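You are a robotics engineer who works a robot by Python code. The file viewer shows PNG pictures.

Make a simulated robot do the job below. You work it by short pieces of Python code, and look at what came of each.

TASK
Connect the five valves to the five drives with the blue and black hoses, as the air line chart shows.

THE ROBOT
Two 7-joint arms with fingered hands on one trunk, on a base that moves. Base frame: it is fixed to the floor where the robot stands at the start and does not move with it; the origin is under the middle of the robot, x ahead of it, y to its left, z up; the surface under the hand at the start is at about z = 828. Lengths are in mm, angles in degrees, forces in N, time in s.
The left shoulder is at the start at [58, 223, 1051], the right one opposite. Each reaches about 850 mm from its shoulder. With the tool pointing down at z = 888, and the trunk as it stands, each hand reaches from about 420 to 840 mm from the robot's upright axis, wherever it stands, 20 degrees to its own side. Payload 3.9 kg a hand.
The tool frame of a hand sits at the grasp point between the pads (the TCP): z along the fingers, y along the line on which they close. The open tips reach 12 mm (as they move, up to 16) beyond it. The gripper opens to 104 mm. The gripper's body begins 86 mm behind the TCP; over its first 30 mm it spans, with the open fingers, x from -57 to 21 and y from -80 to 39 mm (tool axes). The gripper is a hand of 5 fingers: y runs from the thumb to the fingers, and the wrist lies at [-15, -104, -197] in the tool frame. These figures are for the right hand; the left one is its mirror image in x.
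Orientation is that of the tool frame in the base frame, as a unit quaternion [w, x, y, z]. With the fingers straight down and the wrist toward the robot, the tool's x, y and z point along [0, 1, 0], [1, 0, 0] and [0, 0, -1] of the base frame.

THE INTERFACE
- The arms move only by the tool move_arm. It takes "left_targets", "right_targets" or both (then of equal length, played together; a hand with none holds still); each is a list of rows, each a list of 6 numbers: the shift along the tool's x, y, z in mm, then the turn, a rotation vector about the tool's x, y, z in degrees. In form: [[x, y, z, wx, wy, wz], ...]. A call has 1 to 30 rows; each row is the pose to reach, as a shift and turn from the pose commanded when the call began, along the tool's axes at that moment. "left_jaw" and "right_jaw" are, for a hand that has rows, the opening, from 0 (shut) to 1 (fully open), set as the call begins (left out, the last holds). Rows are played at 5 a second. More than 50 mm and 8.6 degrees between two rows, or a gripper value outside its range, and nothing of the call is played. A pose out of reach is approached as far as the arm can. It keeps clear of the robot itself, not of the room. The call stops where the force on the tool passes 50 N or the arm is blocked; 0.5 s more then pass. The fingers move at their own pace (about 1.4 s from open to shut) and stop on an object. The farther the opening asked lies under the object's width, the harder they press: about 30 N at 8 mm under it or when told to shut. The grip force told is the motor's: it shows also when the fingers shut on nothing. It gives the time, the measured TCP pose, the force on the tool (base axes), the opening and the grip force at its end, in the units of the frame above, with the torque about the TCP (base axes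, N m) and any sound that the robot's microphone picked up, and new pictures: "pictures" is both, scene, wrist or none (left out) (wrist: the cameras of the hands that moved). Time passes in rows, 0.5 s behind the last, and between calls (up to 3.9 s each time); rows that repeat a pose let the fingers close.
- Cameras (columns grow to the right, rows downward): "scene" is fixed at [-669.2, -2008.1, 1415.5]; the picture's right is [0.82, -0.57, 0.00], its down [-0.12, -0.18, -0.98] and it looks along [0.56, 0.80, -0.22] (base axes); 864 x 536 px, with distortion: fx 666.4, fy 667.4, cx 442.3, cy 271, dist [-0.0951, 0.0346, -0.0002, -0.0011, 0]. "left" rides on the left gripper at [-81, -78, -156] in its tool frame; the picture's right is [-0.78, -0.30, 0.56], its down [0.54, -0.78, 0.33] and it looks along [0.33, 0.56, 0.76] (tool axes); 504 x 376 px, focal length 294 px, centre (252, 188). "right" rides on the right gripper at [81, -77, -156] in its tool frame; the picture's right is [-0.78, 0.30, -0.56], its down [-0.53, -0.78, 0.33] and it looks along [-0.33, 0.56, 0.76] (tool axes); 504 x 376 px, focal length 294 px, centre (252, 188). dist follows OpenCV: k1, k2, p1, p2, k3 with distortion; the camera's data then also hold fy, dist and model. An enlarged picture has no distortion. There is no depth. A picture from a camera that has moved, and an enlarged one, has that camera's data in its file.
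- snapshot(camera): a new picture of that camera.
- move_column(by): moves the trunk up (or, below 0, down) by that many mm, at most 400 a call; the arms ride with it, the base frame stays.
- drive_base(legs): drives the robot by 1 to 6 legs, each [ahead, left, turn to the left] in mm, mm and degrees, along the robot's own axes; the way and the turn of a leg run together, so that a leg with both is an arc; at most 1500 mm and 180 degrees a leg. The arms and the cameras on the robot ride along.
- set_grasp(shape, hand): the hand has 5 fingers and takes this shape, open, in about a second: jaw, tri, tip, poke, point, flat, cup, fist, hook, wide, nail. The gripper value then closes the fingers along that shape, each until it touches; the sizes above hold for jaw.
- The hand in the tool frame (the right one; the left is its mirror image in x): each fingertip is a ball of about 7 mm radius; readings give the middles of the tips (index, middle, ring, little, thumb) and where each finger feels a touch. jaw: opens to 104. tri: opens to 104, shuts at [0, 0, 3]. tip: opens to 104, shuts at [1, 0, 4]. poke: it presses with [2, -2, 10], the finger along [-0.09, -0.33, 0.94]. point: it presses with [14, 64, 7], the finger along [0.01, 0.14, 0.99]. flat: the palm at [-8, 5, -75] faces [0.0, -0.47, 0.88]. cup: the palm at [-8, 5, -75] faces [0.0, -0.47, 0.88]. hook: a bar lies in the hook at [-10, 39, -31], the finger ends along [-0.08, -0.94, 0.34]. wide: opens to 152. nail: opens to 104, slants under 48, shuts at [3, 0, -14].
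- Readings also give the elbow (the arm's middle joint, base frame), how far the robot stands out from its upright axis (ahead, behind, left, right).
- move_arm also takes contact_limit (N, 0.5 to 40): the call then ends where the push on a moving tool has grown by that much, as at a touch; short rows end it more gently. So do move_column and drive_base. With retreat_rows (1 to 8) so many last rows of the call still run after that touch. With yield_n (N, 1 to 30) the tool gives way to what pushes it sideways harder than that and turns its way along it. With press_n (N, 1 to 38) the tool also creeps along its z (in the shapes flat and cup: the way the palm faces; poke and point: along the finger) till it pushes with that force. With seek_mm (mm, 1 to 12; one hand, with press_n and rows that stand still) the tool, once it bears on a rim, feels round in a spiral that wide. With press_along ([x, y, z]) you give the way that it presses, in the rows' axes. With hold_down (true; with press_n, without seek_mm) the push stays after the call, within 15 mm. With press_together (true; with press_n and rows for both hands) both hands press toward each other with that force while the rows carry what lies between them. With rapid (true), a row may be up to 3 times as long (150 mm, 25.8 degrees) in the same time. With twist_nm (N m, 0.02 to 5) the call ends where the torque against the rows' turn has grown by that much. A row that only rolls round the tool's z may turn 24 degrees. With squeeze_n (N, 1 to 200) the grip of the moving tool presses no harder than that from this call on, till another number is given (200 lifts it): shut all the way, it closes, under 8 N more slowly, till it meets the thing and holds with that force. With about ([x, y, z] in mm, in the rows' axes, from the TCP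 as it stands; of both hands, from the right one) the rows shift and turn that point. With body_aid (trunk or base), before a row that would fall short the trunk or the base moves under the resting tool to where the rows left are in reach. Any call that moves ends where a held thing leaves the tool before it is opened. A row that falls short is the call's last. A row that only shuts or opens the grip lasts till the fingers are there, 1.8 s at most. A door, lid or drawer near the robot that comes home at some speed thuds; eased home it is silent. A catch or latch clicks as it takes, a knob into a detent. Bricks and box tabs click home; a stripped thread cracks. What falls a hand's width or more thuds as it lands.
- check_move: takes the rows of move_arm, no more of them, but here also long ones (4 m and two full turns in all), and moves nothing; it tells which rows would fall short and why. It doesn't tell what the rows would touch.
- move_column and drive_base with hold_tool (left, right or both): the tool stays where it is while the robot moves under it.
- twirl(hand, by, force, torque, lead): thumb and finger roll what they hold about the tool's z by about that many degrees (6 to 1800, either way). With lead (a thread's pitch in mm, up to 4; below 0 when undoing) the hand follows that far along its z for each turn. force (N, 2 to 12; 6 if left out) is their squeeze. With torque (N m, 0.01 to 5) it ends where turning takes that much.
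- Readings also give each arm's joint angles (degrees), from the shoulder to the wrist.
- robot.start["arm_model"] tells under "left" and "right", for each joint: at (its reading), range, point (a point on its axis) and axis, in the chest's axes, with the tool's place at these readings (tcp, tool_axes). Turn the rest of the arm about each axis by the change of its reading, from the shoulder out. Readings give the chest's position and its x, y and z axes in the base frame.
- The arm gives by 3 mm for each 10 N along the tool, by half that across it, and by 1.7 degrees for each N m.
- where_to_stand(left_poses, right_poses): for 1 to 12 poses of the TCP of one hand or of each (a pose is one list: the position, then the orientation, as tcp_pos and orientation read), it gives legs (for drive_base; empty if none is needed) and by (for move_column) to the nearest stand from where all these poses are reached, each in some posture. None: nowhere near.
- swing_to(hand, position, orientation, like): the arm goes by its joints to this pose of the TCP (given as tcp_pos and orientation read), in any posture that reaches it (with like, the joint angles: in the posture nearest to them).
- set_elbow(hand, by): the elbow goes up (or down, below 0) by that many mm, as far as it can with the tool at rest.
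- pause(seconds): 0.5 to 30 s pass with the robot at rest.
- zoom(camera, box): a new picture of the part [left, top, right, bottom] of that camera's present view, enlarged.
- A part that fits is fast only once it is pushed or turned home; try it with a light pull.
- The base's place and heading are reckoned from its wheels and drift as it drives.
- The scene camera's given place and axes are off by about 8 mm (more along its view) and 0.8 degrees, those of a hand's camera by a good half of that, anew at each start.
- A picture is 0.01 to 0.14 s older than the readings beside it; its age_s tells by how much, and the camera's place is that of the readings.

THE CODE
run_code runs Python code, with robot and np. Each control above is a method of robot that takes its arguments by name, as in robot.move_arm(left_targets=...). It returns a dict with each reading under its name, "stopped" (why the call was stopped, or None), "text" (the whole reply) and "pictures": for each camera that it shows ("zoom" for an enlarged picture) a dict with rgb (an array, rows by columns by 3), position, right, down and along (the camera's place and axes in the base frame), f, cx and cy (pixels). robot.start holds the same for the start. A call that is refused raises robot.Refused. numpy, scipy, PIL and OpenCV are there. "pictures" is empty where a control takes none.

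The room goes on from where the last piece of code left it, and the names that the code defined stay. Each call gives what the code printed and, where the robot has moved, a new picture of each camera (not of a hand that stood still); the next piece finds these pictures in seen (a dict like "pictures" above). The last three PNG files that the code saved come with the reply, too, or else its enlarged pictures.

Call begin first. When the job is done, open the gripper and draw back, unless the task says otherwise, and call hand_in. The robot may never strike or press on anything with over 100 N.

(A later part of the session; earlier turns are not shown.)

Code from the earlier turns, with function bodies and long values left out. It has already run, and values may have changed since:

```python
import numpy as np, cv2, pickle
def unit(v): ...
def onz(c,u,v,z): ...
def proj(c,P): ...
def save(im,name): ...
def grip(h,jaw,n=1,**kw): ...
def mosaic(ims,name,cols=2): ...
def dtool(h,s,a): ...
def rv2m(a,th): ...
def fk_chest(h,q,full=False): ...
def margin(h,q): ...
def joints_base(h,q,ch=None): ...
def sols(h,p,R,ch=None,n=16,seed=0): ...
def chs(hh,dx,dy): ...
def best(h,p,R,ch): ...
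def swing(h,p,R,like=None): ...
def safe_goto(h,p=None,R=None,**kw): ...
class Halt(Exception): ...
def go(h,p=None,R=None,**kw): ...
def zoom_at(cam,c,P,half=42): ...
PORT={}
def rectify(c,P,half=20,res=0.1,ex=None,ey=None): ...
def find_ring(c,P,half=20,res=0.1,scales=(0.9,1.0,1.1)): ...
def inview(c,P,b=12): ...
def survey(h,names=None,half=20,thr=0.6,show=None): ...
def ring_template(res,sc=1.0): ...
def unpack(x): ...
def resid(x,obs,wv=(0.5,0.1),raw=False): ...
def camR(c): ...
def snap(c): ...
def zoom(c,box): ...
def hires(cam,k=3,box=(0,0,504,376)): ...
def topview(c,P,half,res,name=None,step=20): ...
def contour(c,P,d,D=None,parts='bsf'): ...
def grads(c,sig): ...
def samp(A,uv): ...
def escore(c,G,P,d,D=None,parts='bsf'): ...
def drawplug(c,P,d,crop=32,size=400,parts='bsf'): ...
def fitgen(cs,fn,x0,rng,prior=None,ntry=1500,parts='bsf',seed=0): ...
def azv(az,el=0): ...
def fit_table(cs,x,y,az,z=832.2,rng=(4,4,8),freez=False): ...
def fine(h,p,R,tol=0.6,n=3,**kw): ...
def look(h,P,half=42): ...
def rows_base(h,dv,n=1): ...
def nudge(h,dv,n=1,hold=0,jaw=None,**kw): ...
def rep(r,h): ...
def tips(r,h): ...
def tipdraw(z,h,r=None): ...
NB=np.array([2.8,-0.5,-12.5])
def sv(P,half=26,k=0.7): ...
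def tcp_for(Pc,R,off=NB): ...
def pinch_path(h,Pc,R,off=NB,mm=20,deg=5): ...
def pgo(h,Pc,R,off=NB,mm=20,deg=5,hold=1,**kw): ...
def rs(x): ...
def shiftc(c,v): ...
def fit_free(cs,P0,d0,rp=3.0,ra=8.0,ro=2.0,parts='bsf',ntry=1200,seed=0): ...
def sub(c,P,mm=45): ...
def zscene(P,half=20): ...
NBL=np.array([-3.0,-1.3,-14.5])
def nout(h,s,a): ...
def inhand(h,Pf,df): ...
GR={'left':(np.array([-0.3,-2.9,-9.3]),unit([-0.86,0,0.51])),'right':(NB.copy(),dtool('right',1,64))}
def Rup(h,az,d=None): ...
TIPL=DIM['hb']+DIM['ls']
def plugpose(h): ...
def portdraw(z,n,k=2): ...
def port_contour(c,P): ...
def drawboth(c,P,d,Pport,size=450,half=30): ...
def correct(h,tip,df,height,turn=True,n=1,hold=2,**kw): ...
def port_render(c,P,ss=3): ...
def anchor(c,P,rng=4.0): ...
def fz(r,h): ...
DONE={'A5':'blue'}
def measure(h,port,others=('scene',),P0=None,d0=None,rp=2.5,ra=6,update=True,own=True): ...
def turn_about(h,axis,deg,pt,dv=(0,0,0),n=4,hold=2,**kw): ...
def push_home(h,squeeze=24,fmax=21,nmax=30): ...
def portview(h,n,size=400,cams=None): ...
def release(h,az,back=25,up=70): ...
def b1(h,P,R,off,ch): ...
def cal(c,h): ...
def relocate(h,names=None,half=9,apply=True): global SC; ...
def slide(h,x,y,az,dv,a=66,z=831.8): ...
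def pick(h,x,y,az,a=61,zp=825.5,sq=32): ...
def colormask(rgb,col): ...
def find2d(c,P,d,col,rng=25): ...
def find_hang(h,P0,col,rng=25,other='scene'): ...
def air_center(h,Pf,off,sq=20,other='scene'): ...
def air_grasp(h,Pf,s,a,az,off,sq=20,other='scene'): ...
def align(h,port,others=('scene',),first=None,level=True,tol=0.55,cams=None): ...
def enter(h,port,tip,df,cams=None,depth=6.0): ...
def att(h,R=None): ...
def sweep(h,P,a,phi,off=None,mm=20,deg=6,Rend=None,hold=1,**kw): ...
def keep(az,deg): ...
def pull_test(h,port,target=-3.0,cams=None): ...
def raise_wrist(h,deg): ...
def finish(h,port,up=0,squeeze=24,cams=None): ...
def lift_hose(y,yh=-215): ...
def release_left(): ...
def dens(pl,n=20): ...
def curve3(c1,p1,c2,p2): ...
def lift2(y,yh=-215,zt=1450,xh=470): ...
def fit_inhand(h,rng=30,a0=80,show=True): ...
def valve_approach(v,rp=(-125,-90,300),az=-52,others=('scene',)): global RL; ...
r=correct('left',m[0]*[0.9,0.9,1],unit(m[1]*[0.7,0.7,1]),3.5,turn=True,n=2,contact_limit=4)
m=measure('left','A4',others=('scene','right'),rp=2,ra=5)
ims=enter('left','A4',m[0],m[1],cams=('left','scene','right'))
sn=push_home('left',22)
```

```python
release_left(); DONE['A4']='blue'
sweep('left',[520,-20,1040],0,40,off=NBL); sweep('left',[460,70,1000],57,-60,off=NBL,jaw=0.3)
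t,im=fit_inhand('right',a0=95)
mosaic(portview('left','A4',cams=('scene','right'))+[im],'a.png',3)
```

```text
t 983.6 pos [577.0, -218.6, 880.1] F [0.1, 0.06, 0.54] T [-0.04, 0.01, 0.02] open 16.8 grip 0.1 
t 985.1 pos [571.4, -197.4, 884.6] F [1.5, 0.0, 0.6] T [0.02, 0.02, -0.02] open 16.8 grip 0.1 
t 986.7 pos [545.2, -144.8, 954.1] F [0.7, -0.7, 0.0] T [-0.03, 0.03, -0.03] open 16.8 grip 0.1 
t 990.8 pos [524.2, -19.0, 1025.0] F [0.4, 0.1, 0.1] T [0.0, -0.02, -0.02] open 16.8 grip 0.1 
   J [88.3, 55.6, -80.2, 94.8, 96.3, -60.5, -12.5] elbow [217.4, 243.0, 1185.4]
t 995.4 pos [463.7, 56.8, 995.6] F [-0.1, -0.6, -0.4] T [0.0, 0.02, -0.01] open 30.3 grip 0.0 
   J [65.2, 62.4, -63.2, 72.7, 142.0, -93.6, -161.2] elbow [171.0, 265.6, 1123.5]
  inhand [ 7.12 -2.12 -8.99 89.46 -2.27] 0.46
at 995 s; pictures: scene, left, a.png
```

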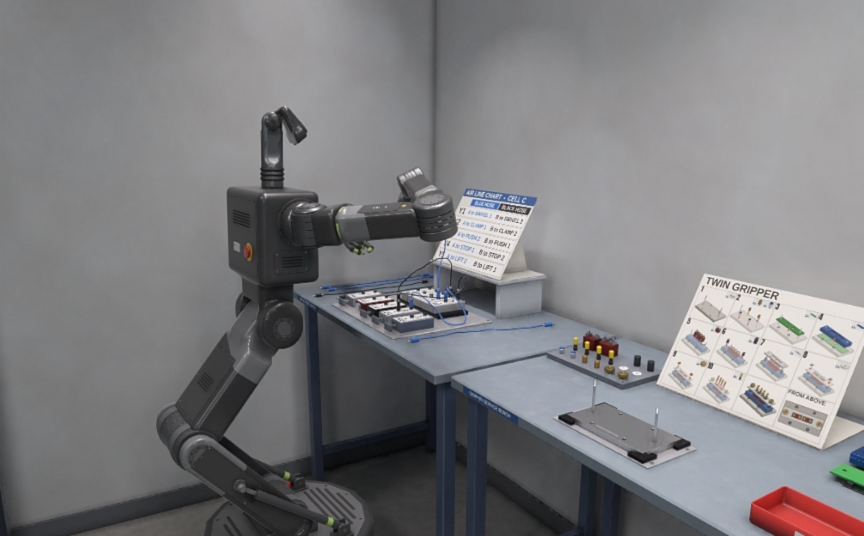

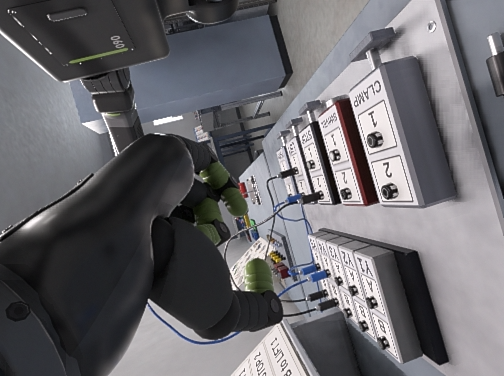

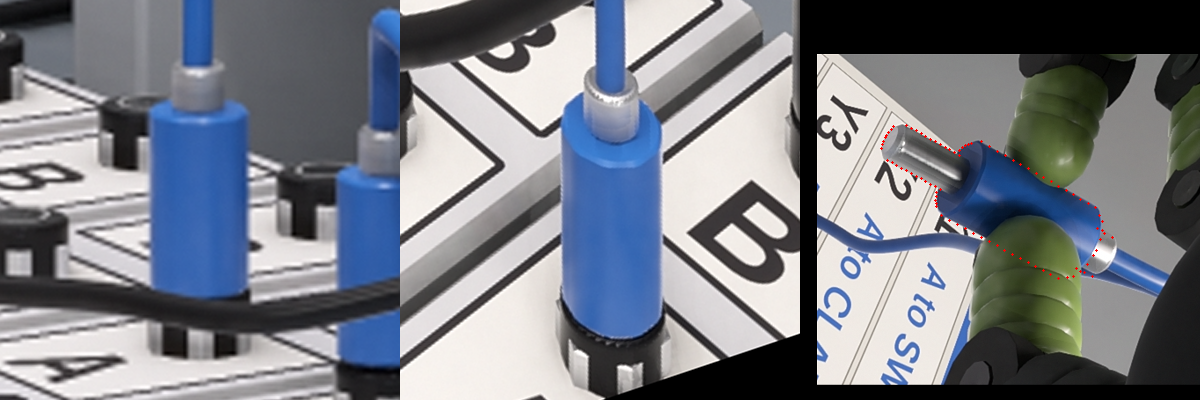

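```python
GR['right']=(np.array([5.5,-2.2,-10.]),dtool('right',1,88))
p='STOP1'
sweep('right',[430,-240,1060],66,0)
sweep('right',PORT[p]+[0,0,TIPL+60],66,-6,mm=10,contact_limit=5)
t,im=fit_inhand('right',a0=85); GR['right']=(t[:3],unit(dtool('right',1,t[3])+[0,np.tan(np.radians(t[4])),0]))
m=measure('right',p,others=('left',),rp=4,ra=12); mosaic(m[2]+[im],'a.png',3)
save(zoom('scene',[340,230,520,350])['rgb'],'b.png')
```

```text
t 998.3 pos [440.5, -239.8, 1060.6] F [-0.1, 0.4, 0.0] T [0.04, 0.01, 0.02] open 4.3 grip 13.4 
   J [77.6, 37.6, -83.4, 135.9, 16.1, -62.0, -3.7] elbow [282.0, -647.7, 1125.5]
t 1004.6 pos [414.1, -163.1, 955.3] F [-0.1, -0.3, 0.2] T [0.04, 0.01, 0.01] open 3.6 grip 13.5 
   J [62.2, 18.0, -93.7, 124.6, -9.3, -75.6, 4.0] elbow [296.8, -543.2, 1031.0]
  inhand [ 4.05 -0.96 -9.56 75.7  -0.8 ] 0.5
  meas tip [-5.53  0.27 62.25] dir [-0.23 -0.02 -0.97] off -0.39 [0.35, 0.52] anch [(0.81, array([ 0.2, -0.5,  0.1])), (0.72, array([ 3.7,  0.3, -1.8]))] | tool [  3.55  -1.93 -12.18] a=79.1
at 1005 s; pictures: scene, right, a.png, b.png
```

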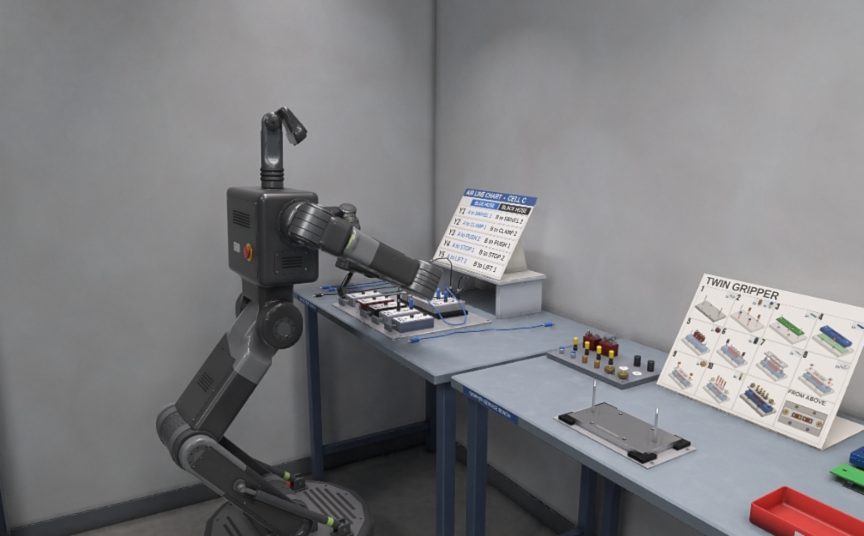

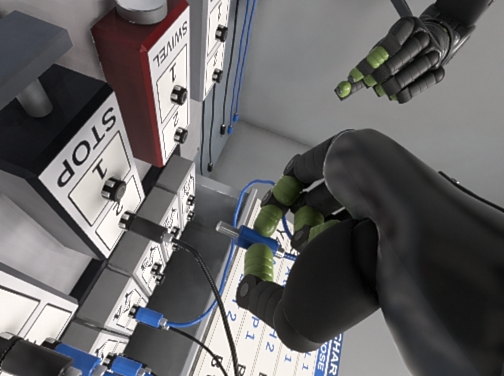

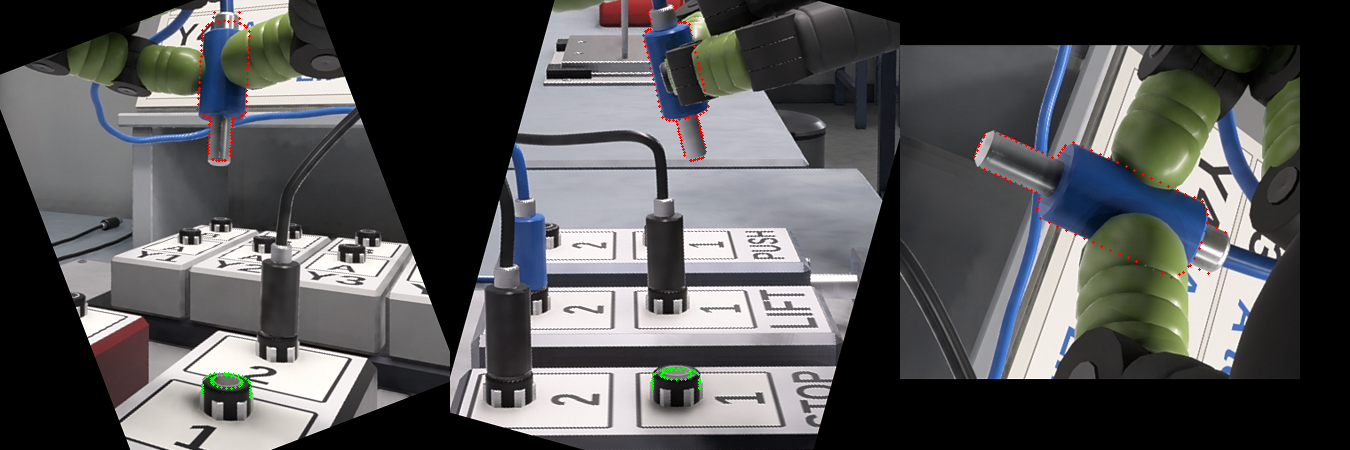

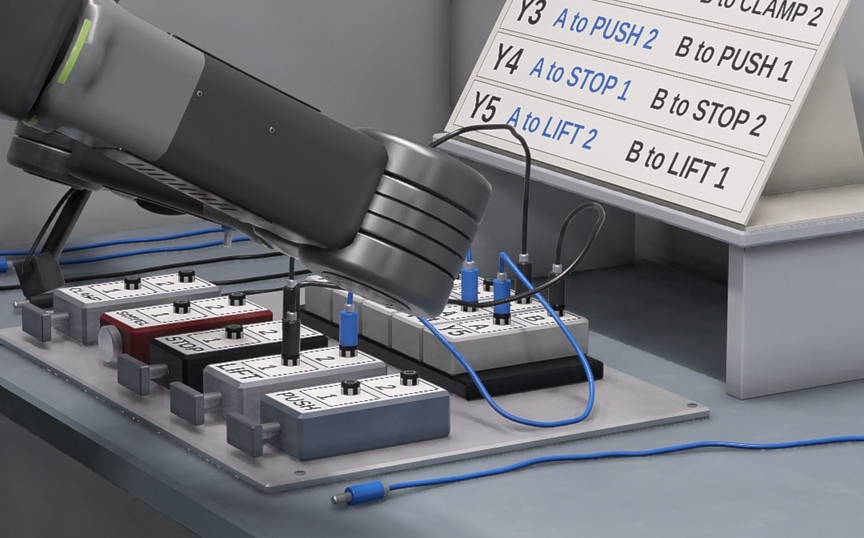

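```python
sweep('right',PORT[p]+[4,0,TIPL+30],70,-6,mm=8,contact_limit=4)
m=measure('right',p,others=('left',),rp=3,ra=10); ims=m[2]
sweep('right',PORT[p]+[3,0,TIPL+12],70,-6,mm=6,contact_limit=4,hold=2)
m=measure('right',p,others=('left',),rp=3,ra=8); mosaic(ims+m[2],'a.png',4)
save(zoom('scene',[320,260,440,350])['rgb'],'b.png')
```

```text
t 1006.4 pos [417.7, -161.2, 925.3] F [0.1, 0.0, 0.3] T [0.0, -0.03, 0.0] open 3.6 grip 12.7 
   J [58.3, 18.3, -97.4, 120.3, -19.0, -72.2, 5.8] elbow [282.5, -544.6, 1013.9]
  meas tip [ 0.33  0.08 28.34] dir [-0.14 -0.03 -0.99] off -1.05 [0.49, 0.56] anch [(0.78, array([ 0.6, -1.1,  1.2])), (0.67, array([ 3.7,  0.3, -1.9]))] | tool [  4.82  -4.3  -10.89] a=77.6
t 1007.7 pos [415.1, -161.5, 905.3] F [0.51, -0.3, -0.49] T [0.02, 0.01, 0.01] open 3.6 grip 13.5 
   J [56.2, 18.5, -98.5, 118.5, -22.4, -70.7, 7.3] elbow [275.2, -548.9, 1001.6]
  meas tip [-1.85  0.16 10.25] dir [-0.14 -0.03 -0.99] off 0.90 [0.46, 0.37] anch [(0.8, array([ 0.3, -0.6,  1.5])), (0.61, array([ 3.7,  0.3, -2. ]))] | tool [  2.66  -3.45 -11.81] a=77.6
at 1008 s; pictures: scene, right, a.png, b.png
```

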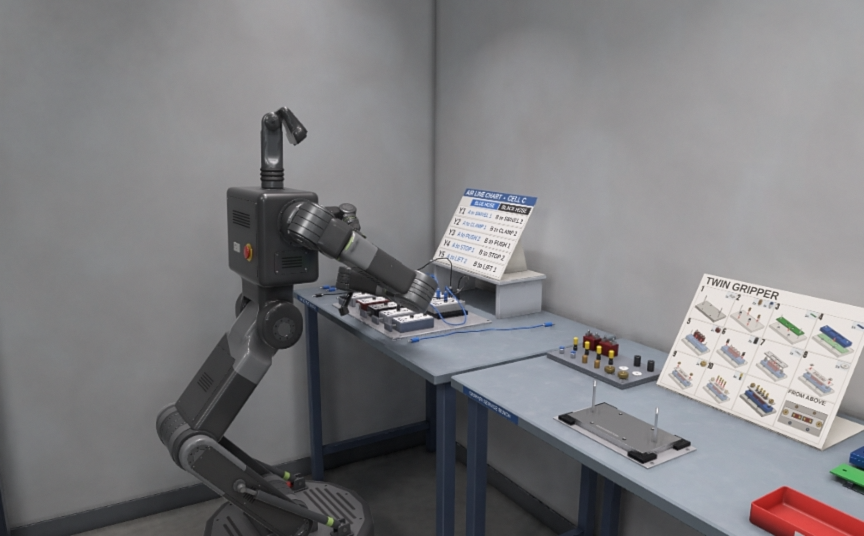

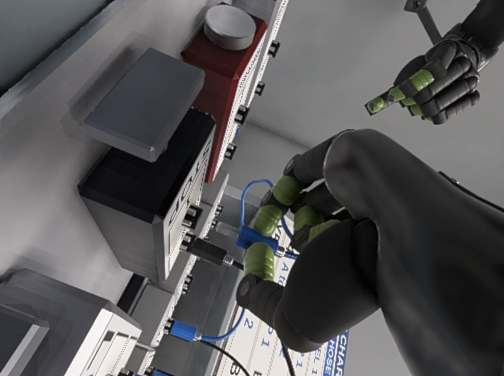

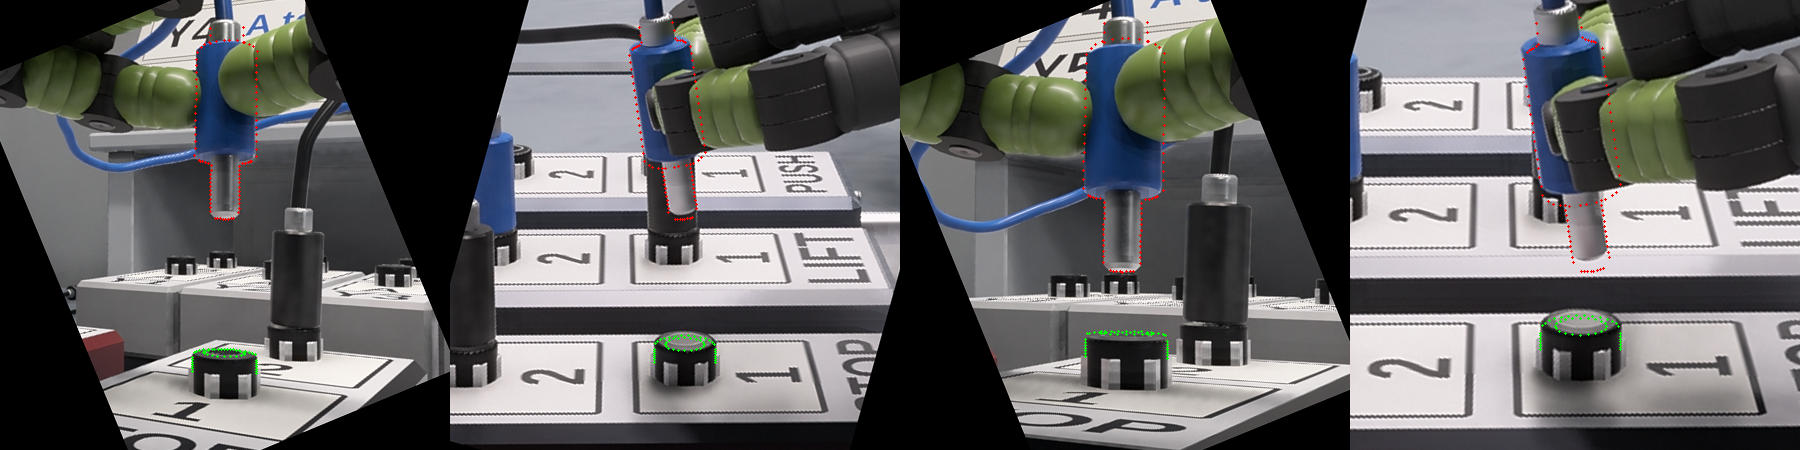

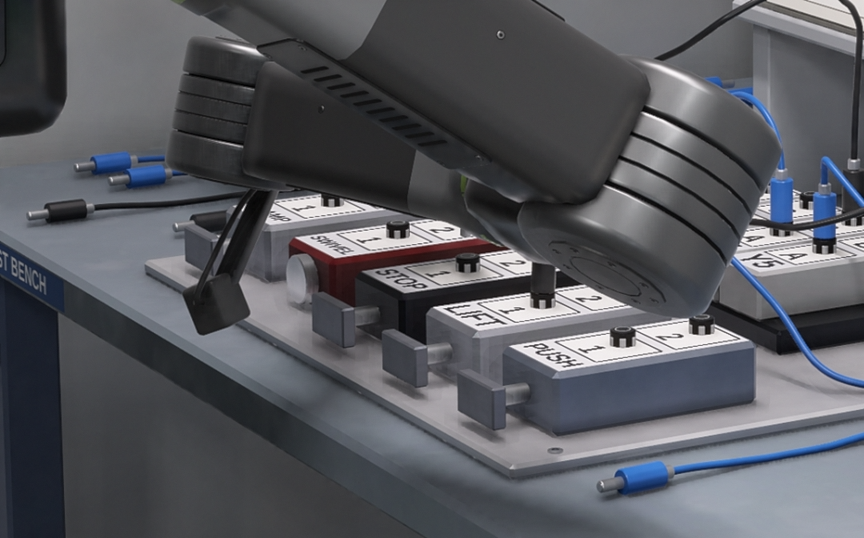

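```python
print(snap('right')['position'])
tip,df,ims=align('right',p,others=('left',),first=m,level=keep(-6,4.5)); print(snap('right')['position'],att('right'))
im2=enter('right',p,tip,df,cams=('right','left')); mosaic(ims+im2,'a.png',4)
```

```text
[ 239.   -218.38  883.  ]
  meas tip [1.62 1.94 5.77] dir [-0.03  0.06 -1.  ] off -0.65 [0.37, 0.62] anch [(0.88, array([ 0.1, -0.4,  0.9])), (0.6, array([ 3.7,  0.3, -1.9]))] | tool [  2.85  -1.79 -11.03] a=75.1
  meas tip [0.22 0.17 2.1 ] dir [-0.04  0.   -1.  ] off -1.60 [0.48, 0.55] anch [(0.82, array([ 0.5, -1.5,  1.7])), (0.61, array([ 3.7,  0.3, -1.8]))] | tool [ 3.62 -5.47 -8.84] a=75.5
[ 239.94 -222.35  868.43] (np.float64(73.01193232053859), np.float64(-5.567719152361462))
  enter -0.1:-0.1,0.2,0.1 | 1.9:0.1,0.3,-0.3 | 3.9:0.5,-0.3,0.8 | 5.9:1.0,0.6,2.6 | 6.0:0.4,0.2,3.6
   tips [4.1, 7.9, -13.2] [3.3, -11.2, -16.2] touch [[1.2, 4.4, -8.9], None, None, None, [1.7, -7.1, -9.7]]
at 1014 s; pictures: scene, right, a.png
```

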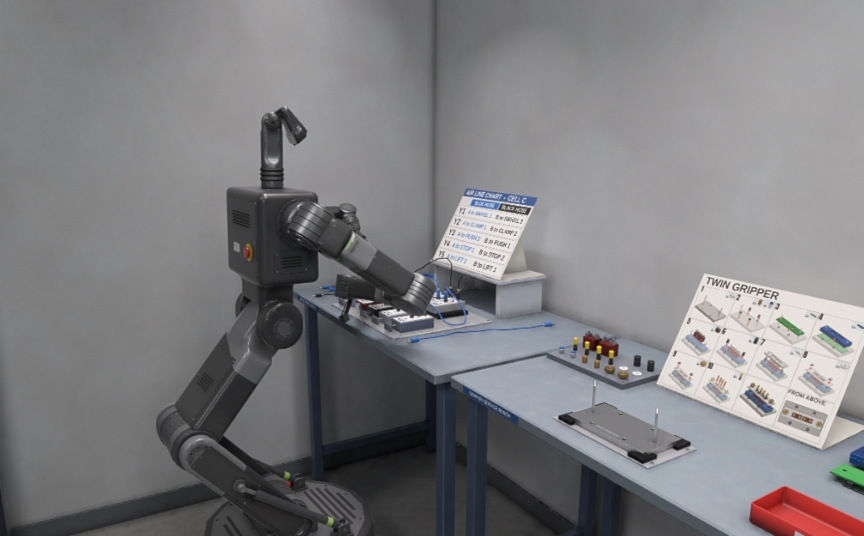

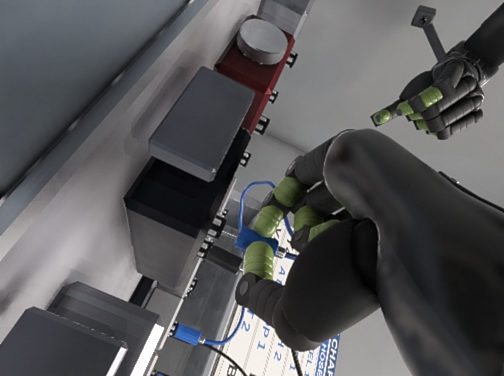

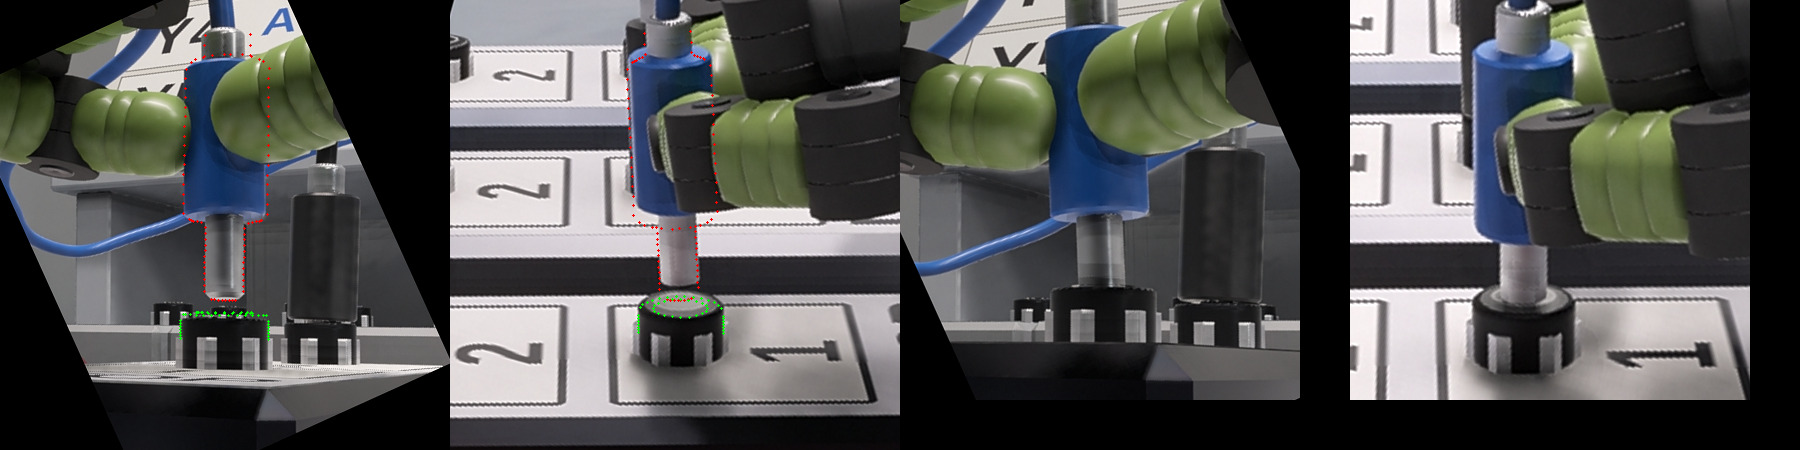

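```python
r=nudge('right',[0,0,-1.0],n=1,hold=2); rep(r,'right')
sn=finish('right',p,up=10,cams=('right','left'))
```

```text
t 1014.7 pos [413.2, -161.4, 892.1] F [0.08, 0.3, 3.8] T [0.02, 0.07, 0.0] open 3.7 grip 29.4 
t 1016.0 pos [411.9, -163.3, 888.0] F [0.2, 0.95, 2.43] T [-0.02, 0.01, 0.01] open 5.3 grip 3.8 
t 1017.8 pos [413.7, -162.7, 888.7] F [-0.83, 0.18, 0.85] T [0.01, -0.01, 0.03] open 5.4 grip 3.6 
t 1019.1 pos [412.5, -162.2, 885.0] F [-0.06, -0.07, 3.71] T [-0.03, -0.01, 0.06] open 5.1 grip 7.7 
   tips [3.3, 8.0, -13.3] [1.8, -13.1, -15.2] touch [[0.4, 3.2, -8.4], None, None, None, [3.0, -8.0, -11.6]]
  push 883.0/-0.3,-1.6,4.2/4.1 | 882.9/-0.2,-1.6,7.1/4.1 | 881.2/-0.3,-1.3,9.7/4.2 | 880.8/0.3,0.3,10.8/4.2 | 881.7/0.2,0.4,12.3/4.3 | 879.0/-0.2,0.0,9.6/4.3 | heard: snap | 877.0/0.5,0.6,9.7/4.3 | 876.8/-1.0,-0.6,12.8/4.3 | 876.7/0.1,-0.3,15.2/4.3
   tips [3.6, 8.7, -13.5] [2.2, -13.0, -14.5] touch [[2.2, 3.4, -9.1], None, None, None, [3.3, -7.0, -10.1]]
snap True
  pull ['6.7@0.1', '-1.8@1.4', '-3.4@1.7']
pull held True
at 1031 s; pictures: scene, right, a.png
```

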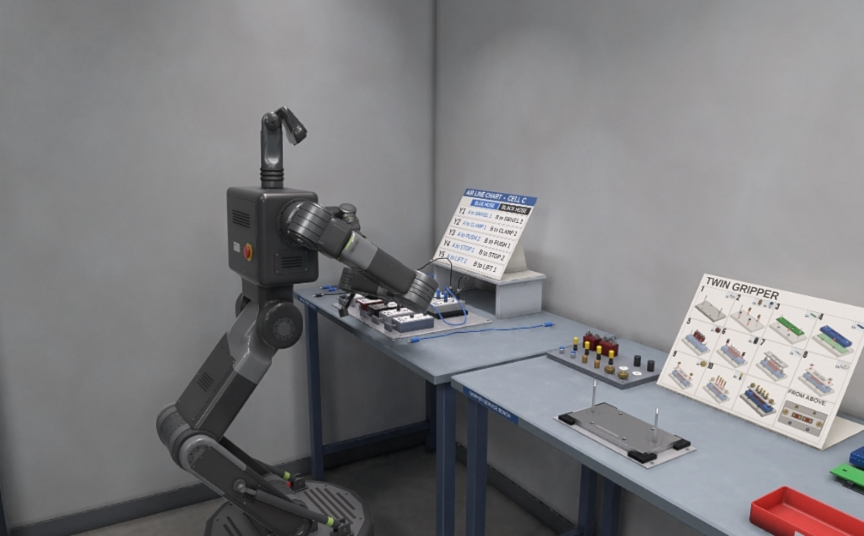

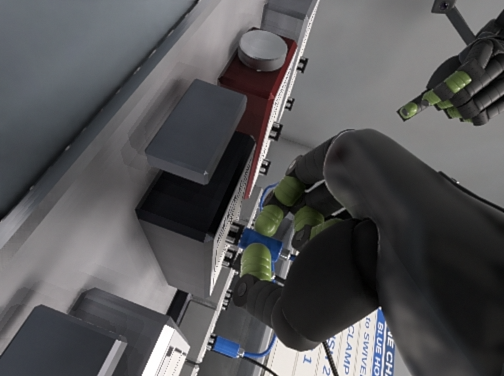

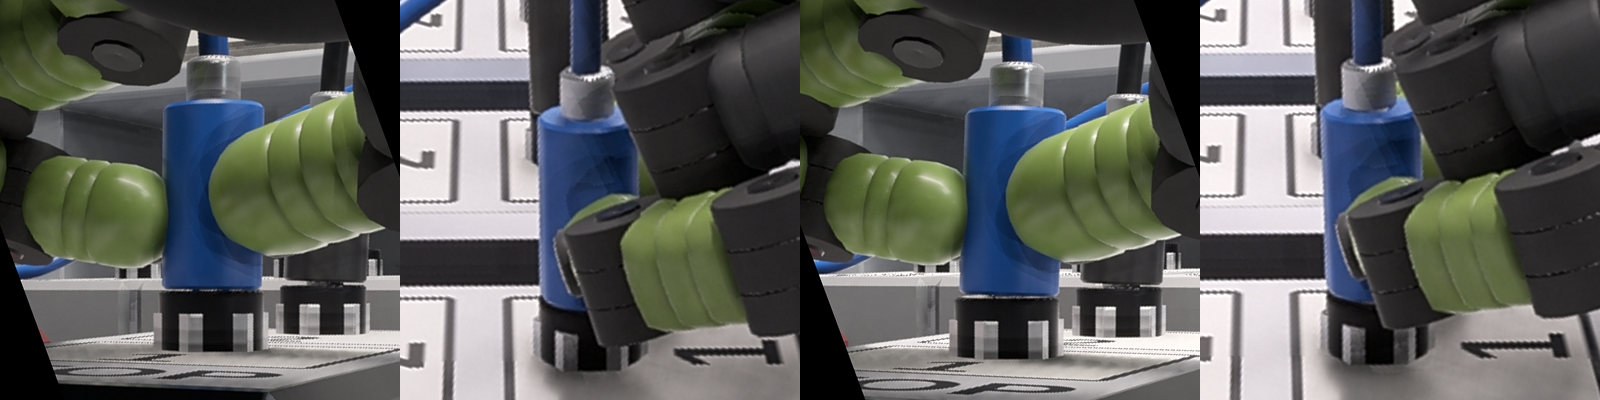

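```python
release('right',-6); DONE[p]='blue'
sweep('right',[400,PORT[p][1]-40,1030],50,15,off=NB)
sweep('right',[400,-460,1010],20,20,off=NB)
sweep('right',[380,-445,930],-29,1,off=NB)
sweep('left',[480,30,1100],0,40,off=NBL,jaw=0.3)
sweep('left',[490,-50,1130],-10,85,off=NBL)
L1=hires('left',2); save(L1['rgb'],'b.png')
S1=zoom('scene',[375,245,480,320]); save(S1['rgb'],'a.png')
```

```text
t 1033.8 pos [387.7, -161.4, 887.1] F [0.8, -0.3, -0.7] T [-0.02, 0.0, 0.0] open 22.5 grip 0.0 
None
t 1035.2 pos [368.3, -159.1, 957.8] F [0.8, -0.5, -0.1] T [-0.01, -0.01, -0.03] open 22.5 grip 0.0 
None
t 1037.4 pos [410.0, -200.4, 1023.6] F [-1.0, 0.3, -0.5] T [-0.02, -0.03, 0.02] open 22.5 grip 0.1 
   J [80.8, 36.8, -84.9, 129.0, 43.6, -46.5, -16.4] elbow [288.3, -640.8, 1141.1]
t 1041.1 pos [407.3, -456.8, 1000.7] F [0.3, 0.2, 0.3] T [0.0, 0.03, 0.0] open 22.5 grip 0.0 
   J [86.4, 68.9, -84.2, 110.8, 119.4, -62.8, -82.0] elbow [153.7, -759.5, 1185.1]
t 1043.4 pos [377.5, -445.2, 916.7] F [-0.7, -0.1, 0.1] T [-0.01, -0.01, 0.0] open 22.5 grip 0.1 
   J [79.5, 50.7, -92.8, 85.5, 129.8, -80.0, -55.2] elbow [235.0, -703.8, 1150.9]
t 1047.8 pos [485.2, 28.4, 1085.3] F [-0.4, 0.3, -0.2] T [0.03, -0.01, -0.01] open 30.3 grip 0.0 
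   J [91.6, 63.8, -73.7, 98.9, 101.7, -70.6, -14.8] elbow [179.2, 267.6, 1200.3]
t 1050.1 pos [490.1, -48.2, 1116.3] F [0.4, -0.1, -0.7] T [-0.01, -0.01, -0.02] open 30.3 grip 0.1 
   J [97.3, 55.7, -75.8, 111.5, 76.1, -76.1, 55.5] elbow [214.7, 247.2, 1220.0]
at 1050 s; pictures: scene, right, left, b.png, a.png
```

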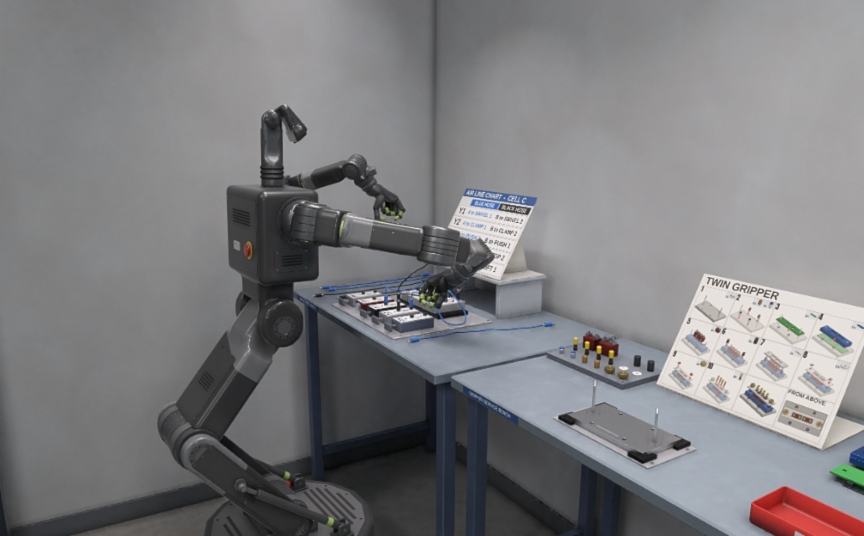

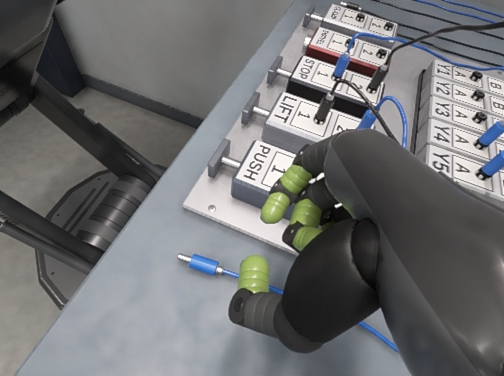

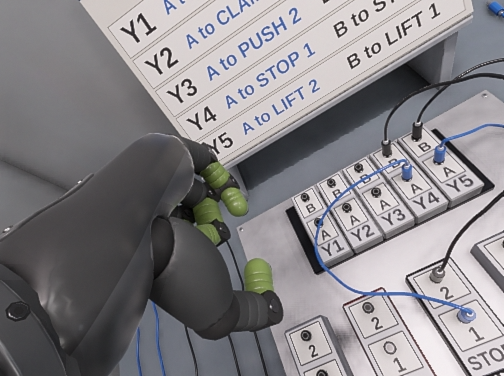

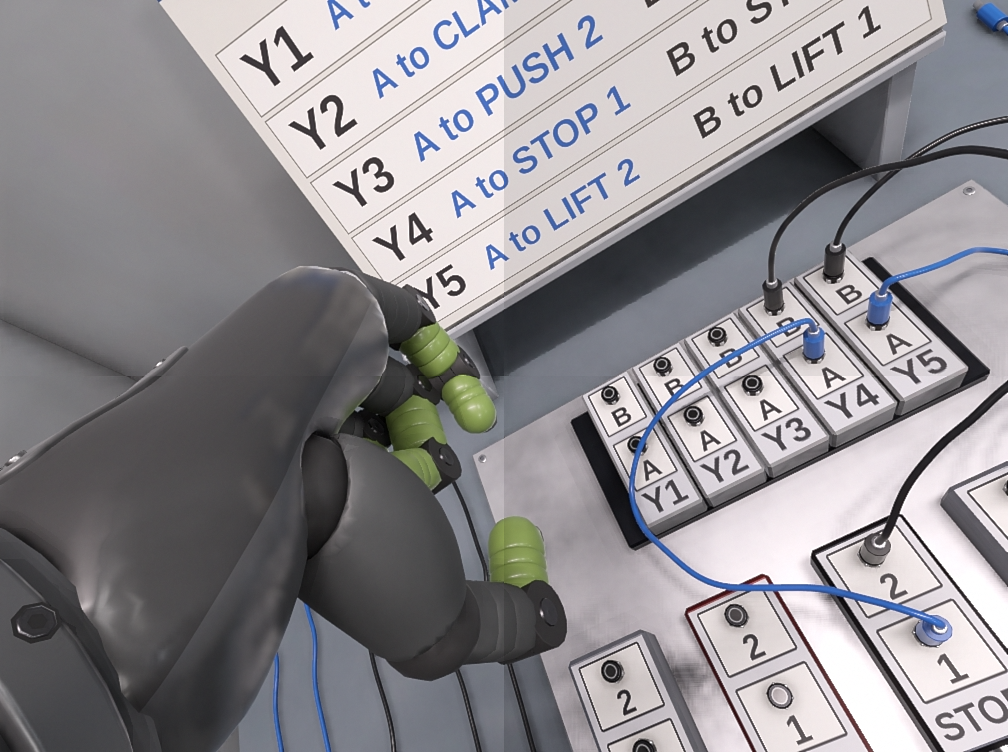

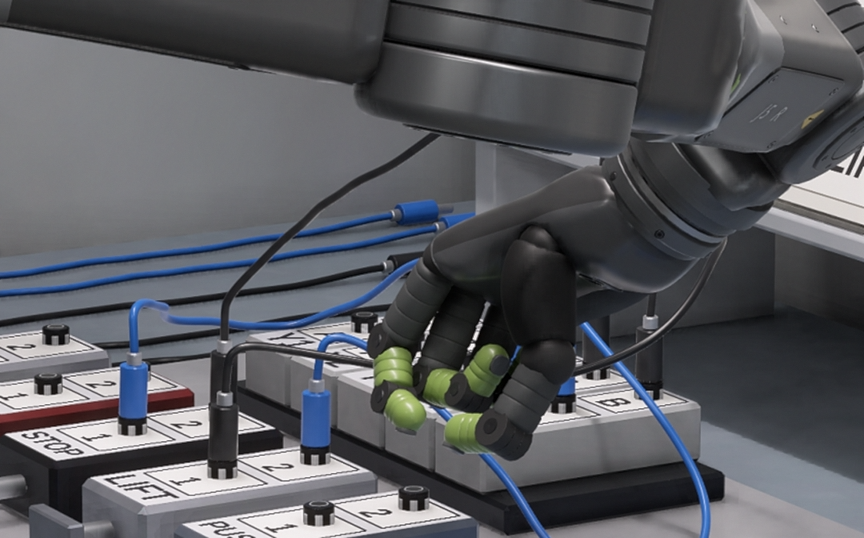

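```python
def blue_pts(c,step=6):
    m=(colormask(c['rgb'],'blue')>0.6).astype(np.uint8); return m
pl1=[(812,322),(780,328),(745,350),(700,380),(665,410),(643,445),(633,485),(640,520),(665,555),(700,578),(740,586),(790,587),(840,594),(890,605),(930,615)]
sweep('left',[430,-90,1130],-10,85,off=NBL)
L2=hires('left',2); save(L2['rgb'],'b.png')
def hose3d(c1,pl,c2,col='blue',zr=(850,1080)):
    m=cv2.GaussianBlur(colormask(c2['rgb'],col),(0,0),1.5); out=[]
    for u in pl:
        zs=np.arange(*zr,1.0); P=np.array([onz(c1,*u,z) for z in zs]); v=samp(m,proj(c2,P))
        ks=[k for k in range(len(v)) if v[k]>0.45 and v[k]==v[max(0,k-8):k+9].max()]
        print(u,[np.round(P[k]) for k in ks][:4])
hose3d(L1,pl1,L2)
```

```text
t 1051.5 pos [431.0, -89.7, 1115.1] F [-0.4, -0.7, -0.5] T [0.01, 0.02, 0.0] open 30.3 grip 0.0 
   J [98.4, 54.3, -74.6, 123.6, 75.4, -81.5, 68.4] elbow [223.5, 239.9, 1226.7]
(812, 322) [array([ 567., -212.,  937.])]
(780, 328) []
(745, 350) [array([ 578., -174.,  928.])]
(700, 380) [array([ 581., -141.,  920.])]
(665, 410) [array([ 584., -112.,  900.])]
(643, 445) [array([579., -86., 881.])]
(633, 485) [array([563., -64., 865.])]
(640, 520) [array([538., -55., 865.])]
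(665, 555) []
(700, 578) [array([486., -70., 861.])]
(740, 586) [array([467., -90., 879.]), array([ 444.,  -91., 1033.])]
(790, 587) [array([ 452., -114.,  898.])]
(840, 594) [array([ 434., -130.,  932.])]
(890, 605) [array([ 424., -158.,  851.]), array([ 421., -148.,  923.])]
(930, 615) [array([ 410., -168.,  876.]), array([ 410., -160.,  923.]), array([ 410., -157.,  940.])]
at 1051 s; pictures: scene, left, b.png
```

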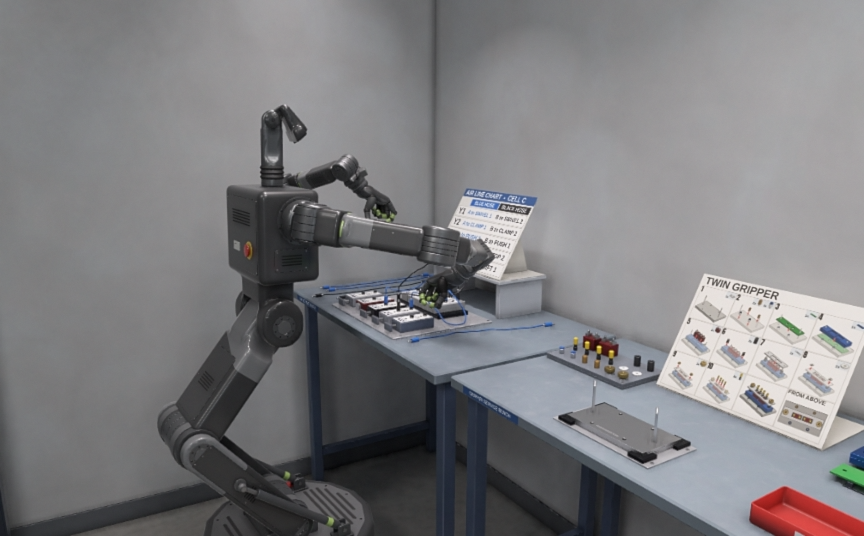

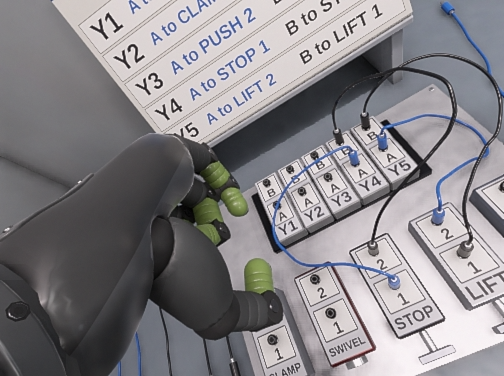

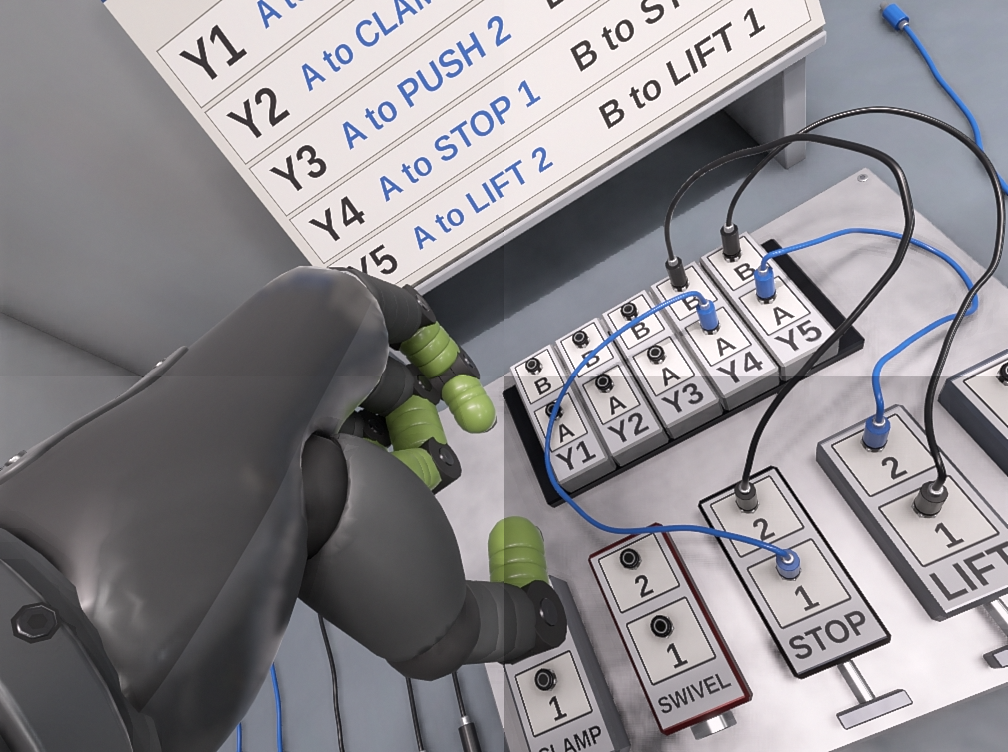

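```python
sweep('left',[583,-112,990],0,88,off=NBL,jaw=0.36)
sweep('left',[583,-112,925],0,88,off=NBL,mm=10,contact_limit=3)
c1=snap('left')
sweep('left',[583,-112,890],0,88,off=NBL,mm=6,contact_limit=2.5)
c2=snap('left'); mosaic([c1,c2],'a.png',2)
```

```text
t 1054.7 pos [583.2, -108.3, 972.8] F [0.0, -0.5, 0.4] T [0.03, 0.0, 0.0] open 36.8 grip 0.0 
   J [89.9, 34.6, -91.1, 91.9, 56.7, -68.5, 62.2] elbow [300.8, 154.3, 1182.6]
t 1057.8 pos [585.0, -110.0, 911.2] F [-0.2, -0.1, 0.1] T [-0.03, 0.01, -0.01] open 36.8 grip 0.2 
   J [83.3, 33.7, -92.8, 89.9, 49.5, -63.5, 64.9] elbow [296.9, 147.3, 1150.0]
t 1059.7 pos [586.3, -109.5, 875.6] F [0.0, 0.3, 0.3] T [0.02, 0.04, 0.0] open 36.8 grip 0.1 
   J [80.1, 32.8, -94.6, 87.7, 46.2, -60.1, 66.8] elbow [296.8, 140.9, 1138.2]
at 1060 s; pictures: scene, left, a.png
```

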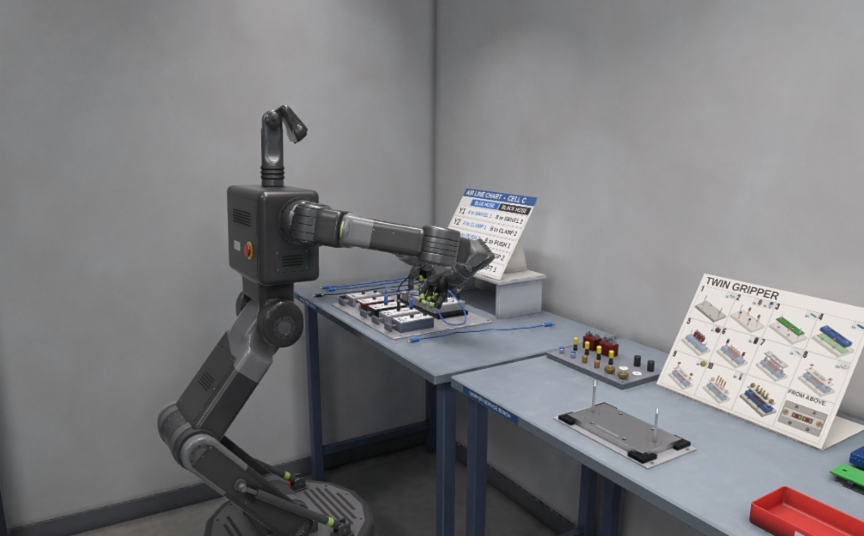

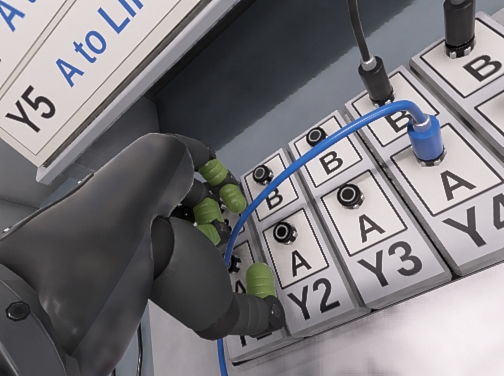

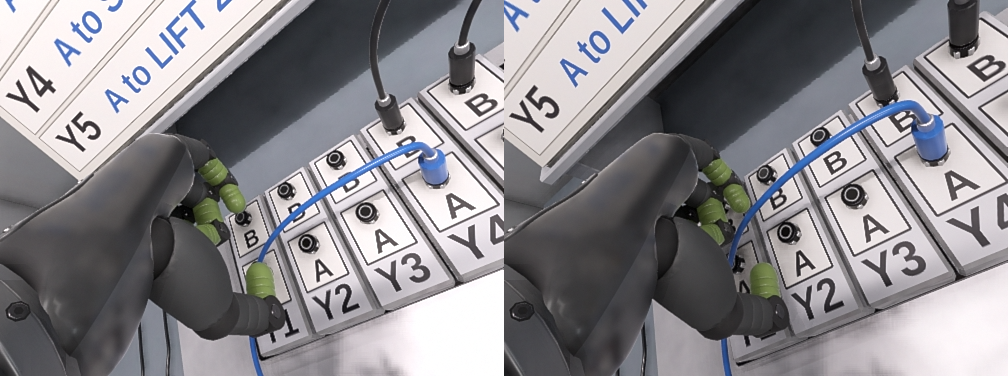

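```python
r=grip('left',0.02,n=5,squeeze_n=4); rep(r,'left'); tips(r,'left')
sweep('left',[535,-105,893],0,70,off=NBL,mm=8,contact_limit=3); c1=snap('left')
sweep('left',[505,-70,884],0,10,off=NBL,mm=8,contact_limit=3); c2=snap('left')
mosaic([c1,c2],'a.png',2); save(zoom('scene',[375,245,480,320])['rgb'],'b.png')
```

```text
t 1062.5 pos [586.3, -109.5, 875.7] F [-0.03, 0.04, -0.03] T [0.02, 0.01, -0.01] open 2.1 grip 0.0 
   tips [-3.8, 7.6, -12.4] [-3.2, -9.9, -14.8] touch None
t 1065.1 pos [533.8, -101.9, 879.8] F [0.1, 1.0, -0.4] T [0.01, 0.01, 0.01] open 2.1 grip 0.1 
   J [80.2, 42.2, -95.5, 99.0, 51.3, -51.2, 50.7] elbow [265.4, 189.5, 1144.2]
t 1067.9 pos [509.4, -72.6, 869.5] F [0.8, -0.7, -0.5] T [0.02, 0.03, 0.04] open 3.8 grip 0.0 
   J [76.8, 44.3, -90.1, 80.8, 111.9, -53.0, -55.4] elbow [258.7, 197.6, 1131.7]
at 1068 s; pictures: scene, left, a.png, b.png
```

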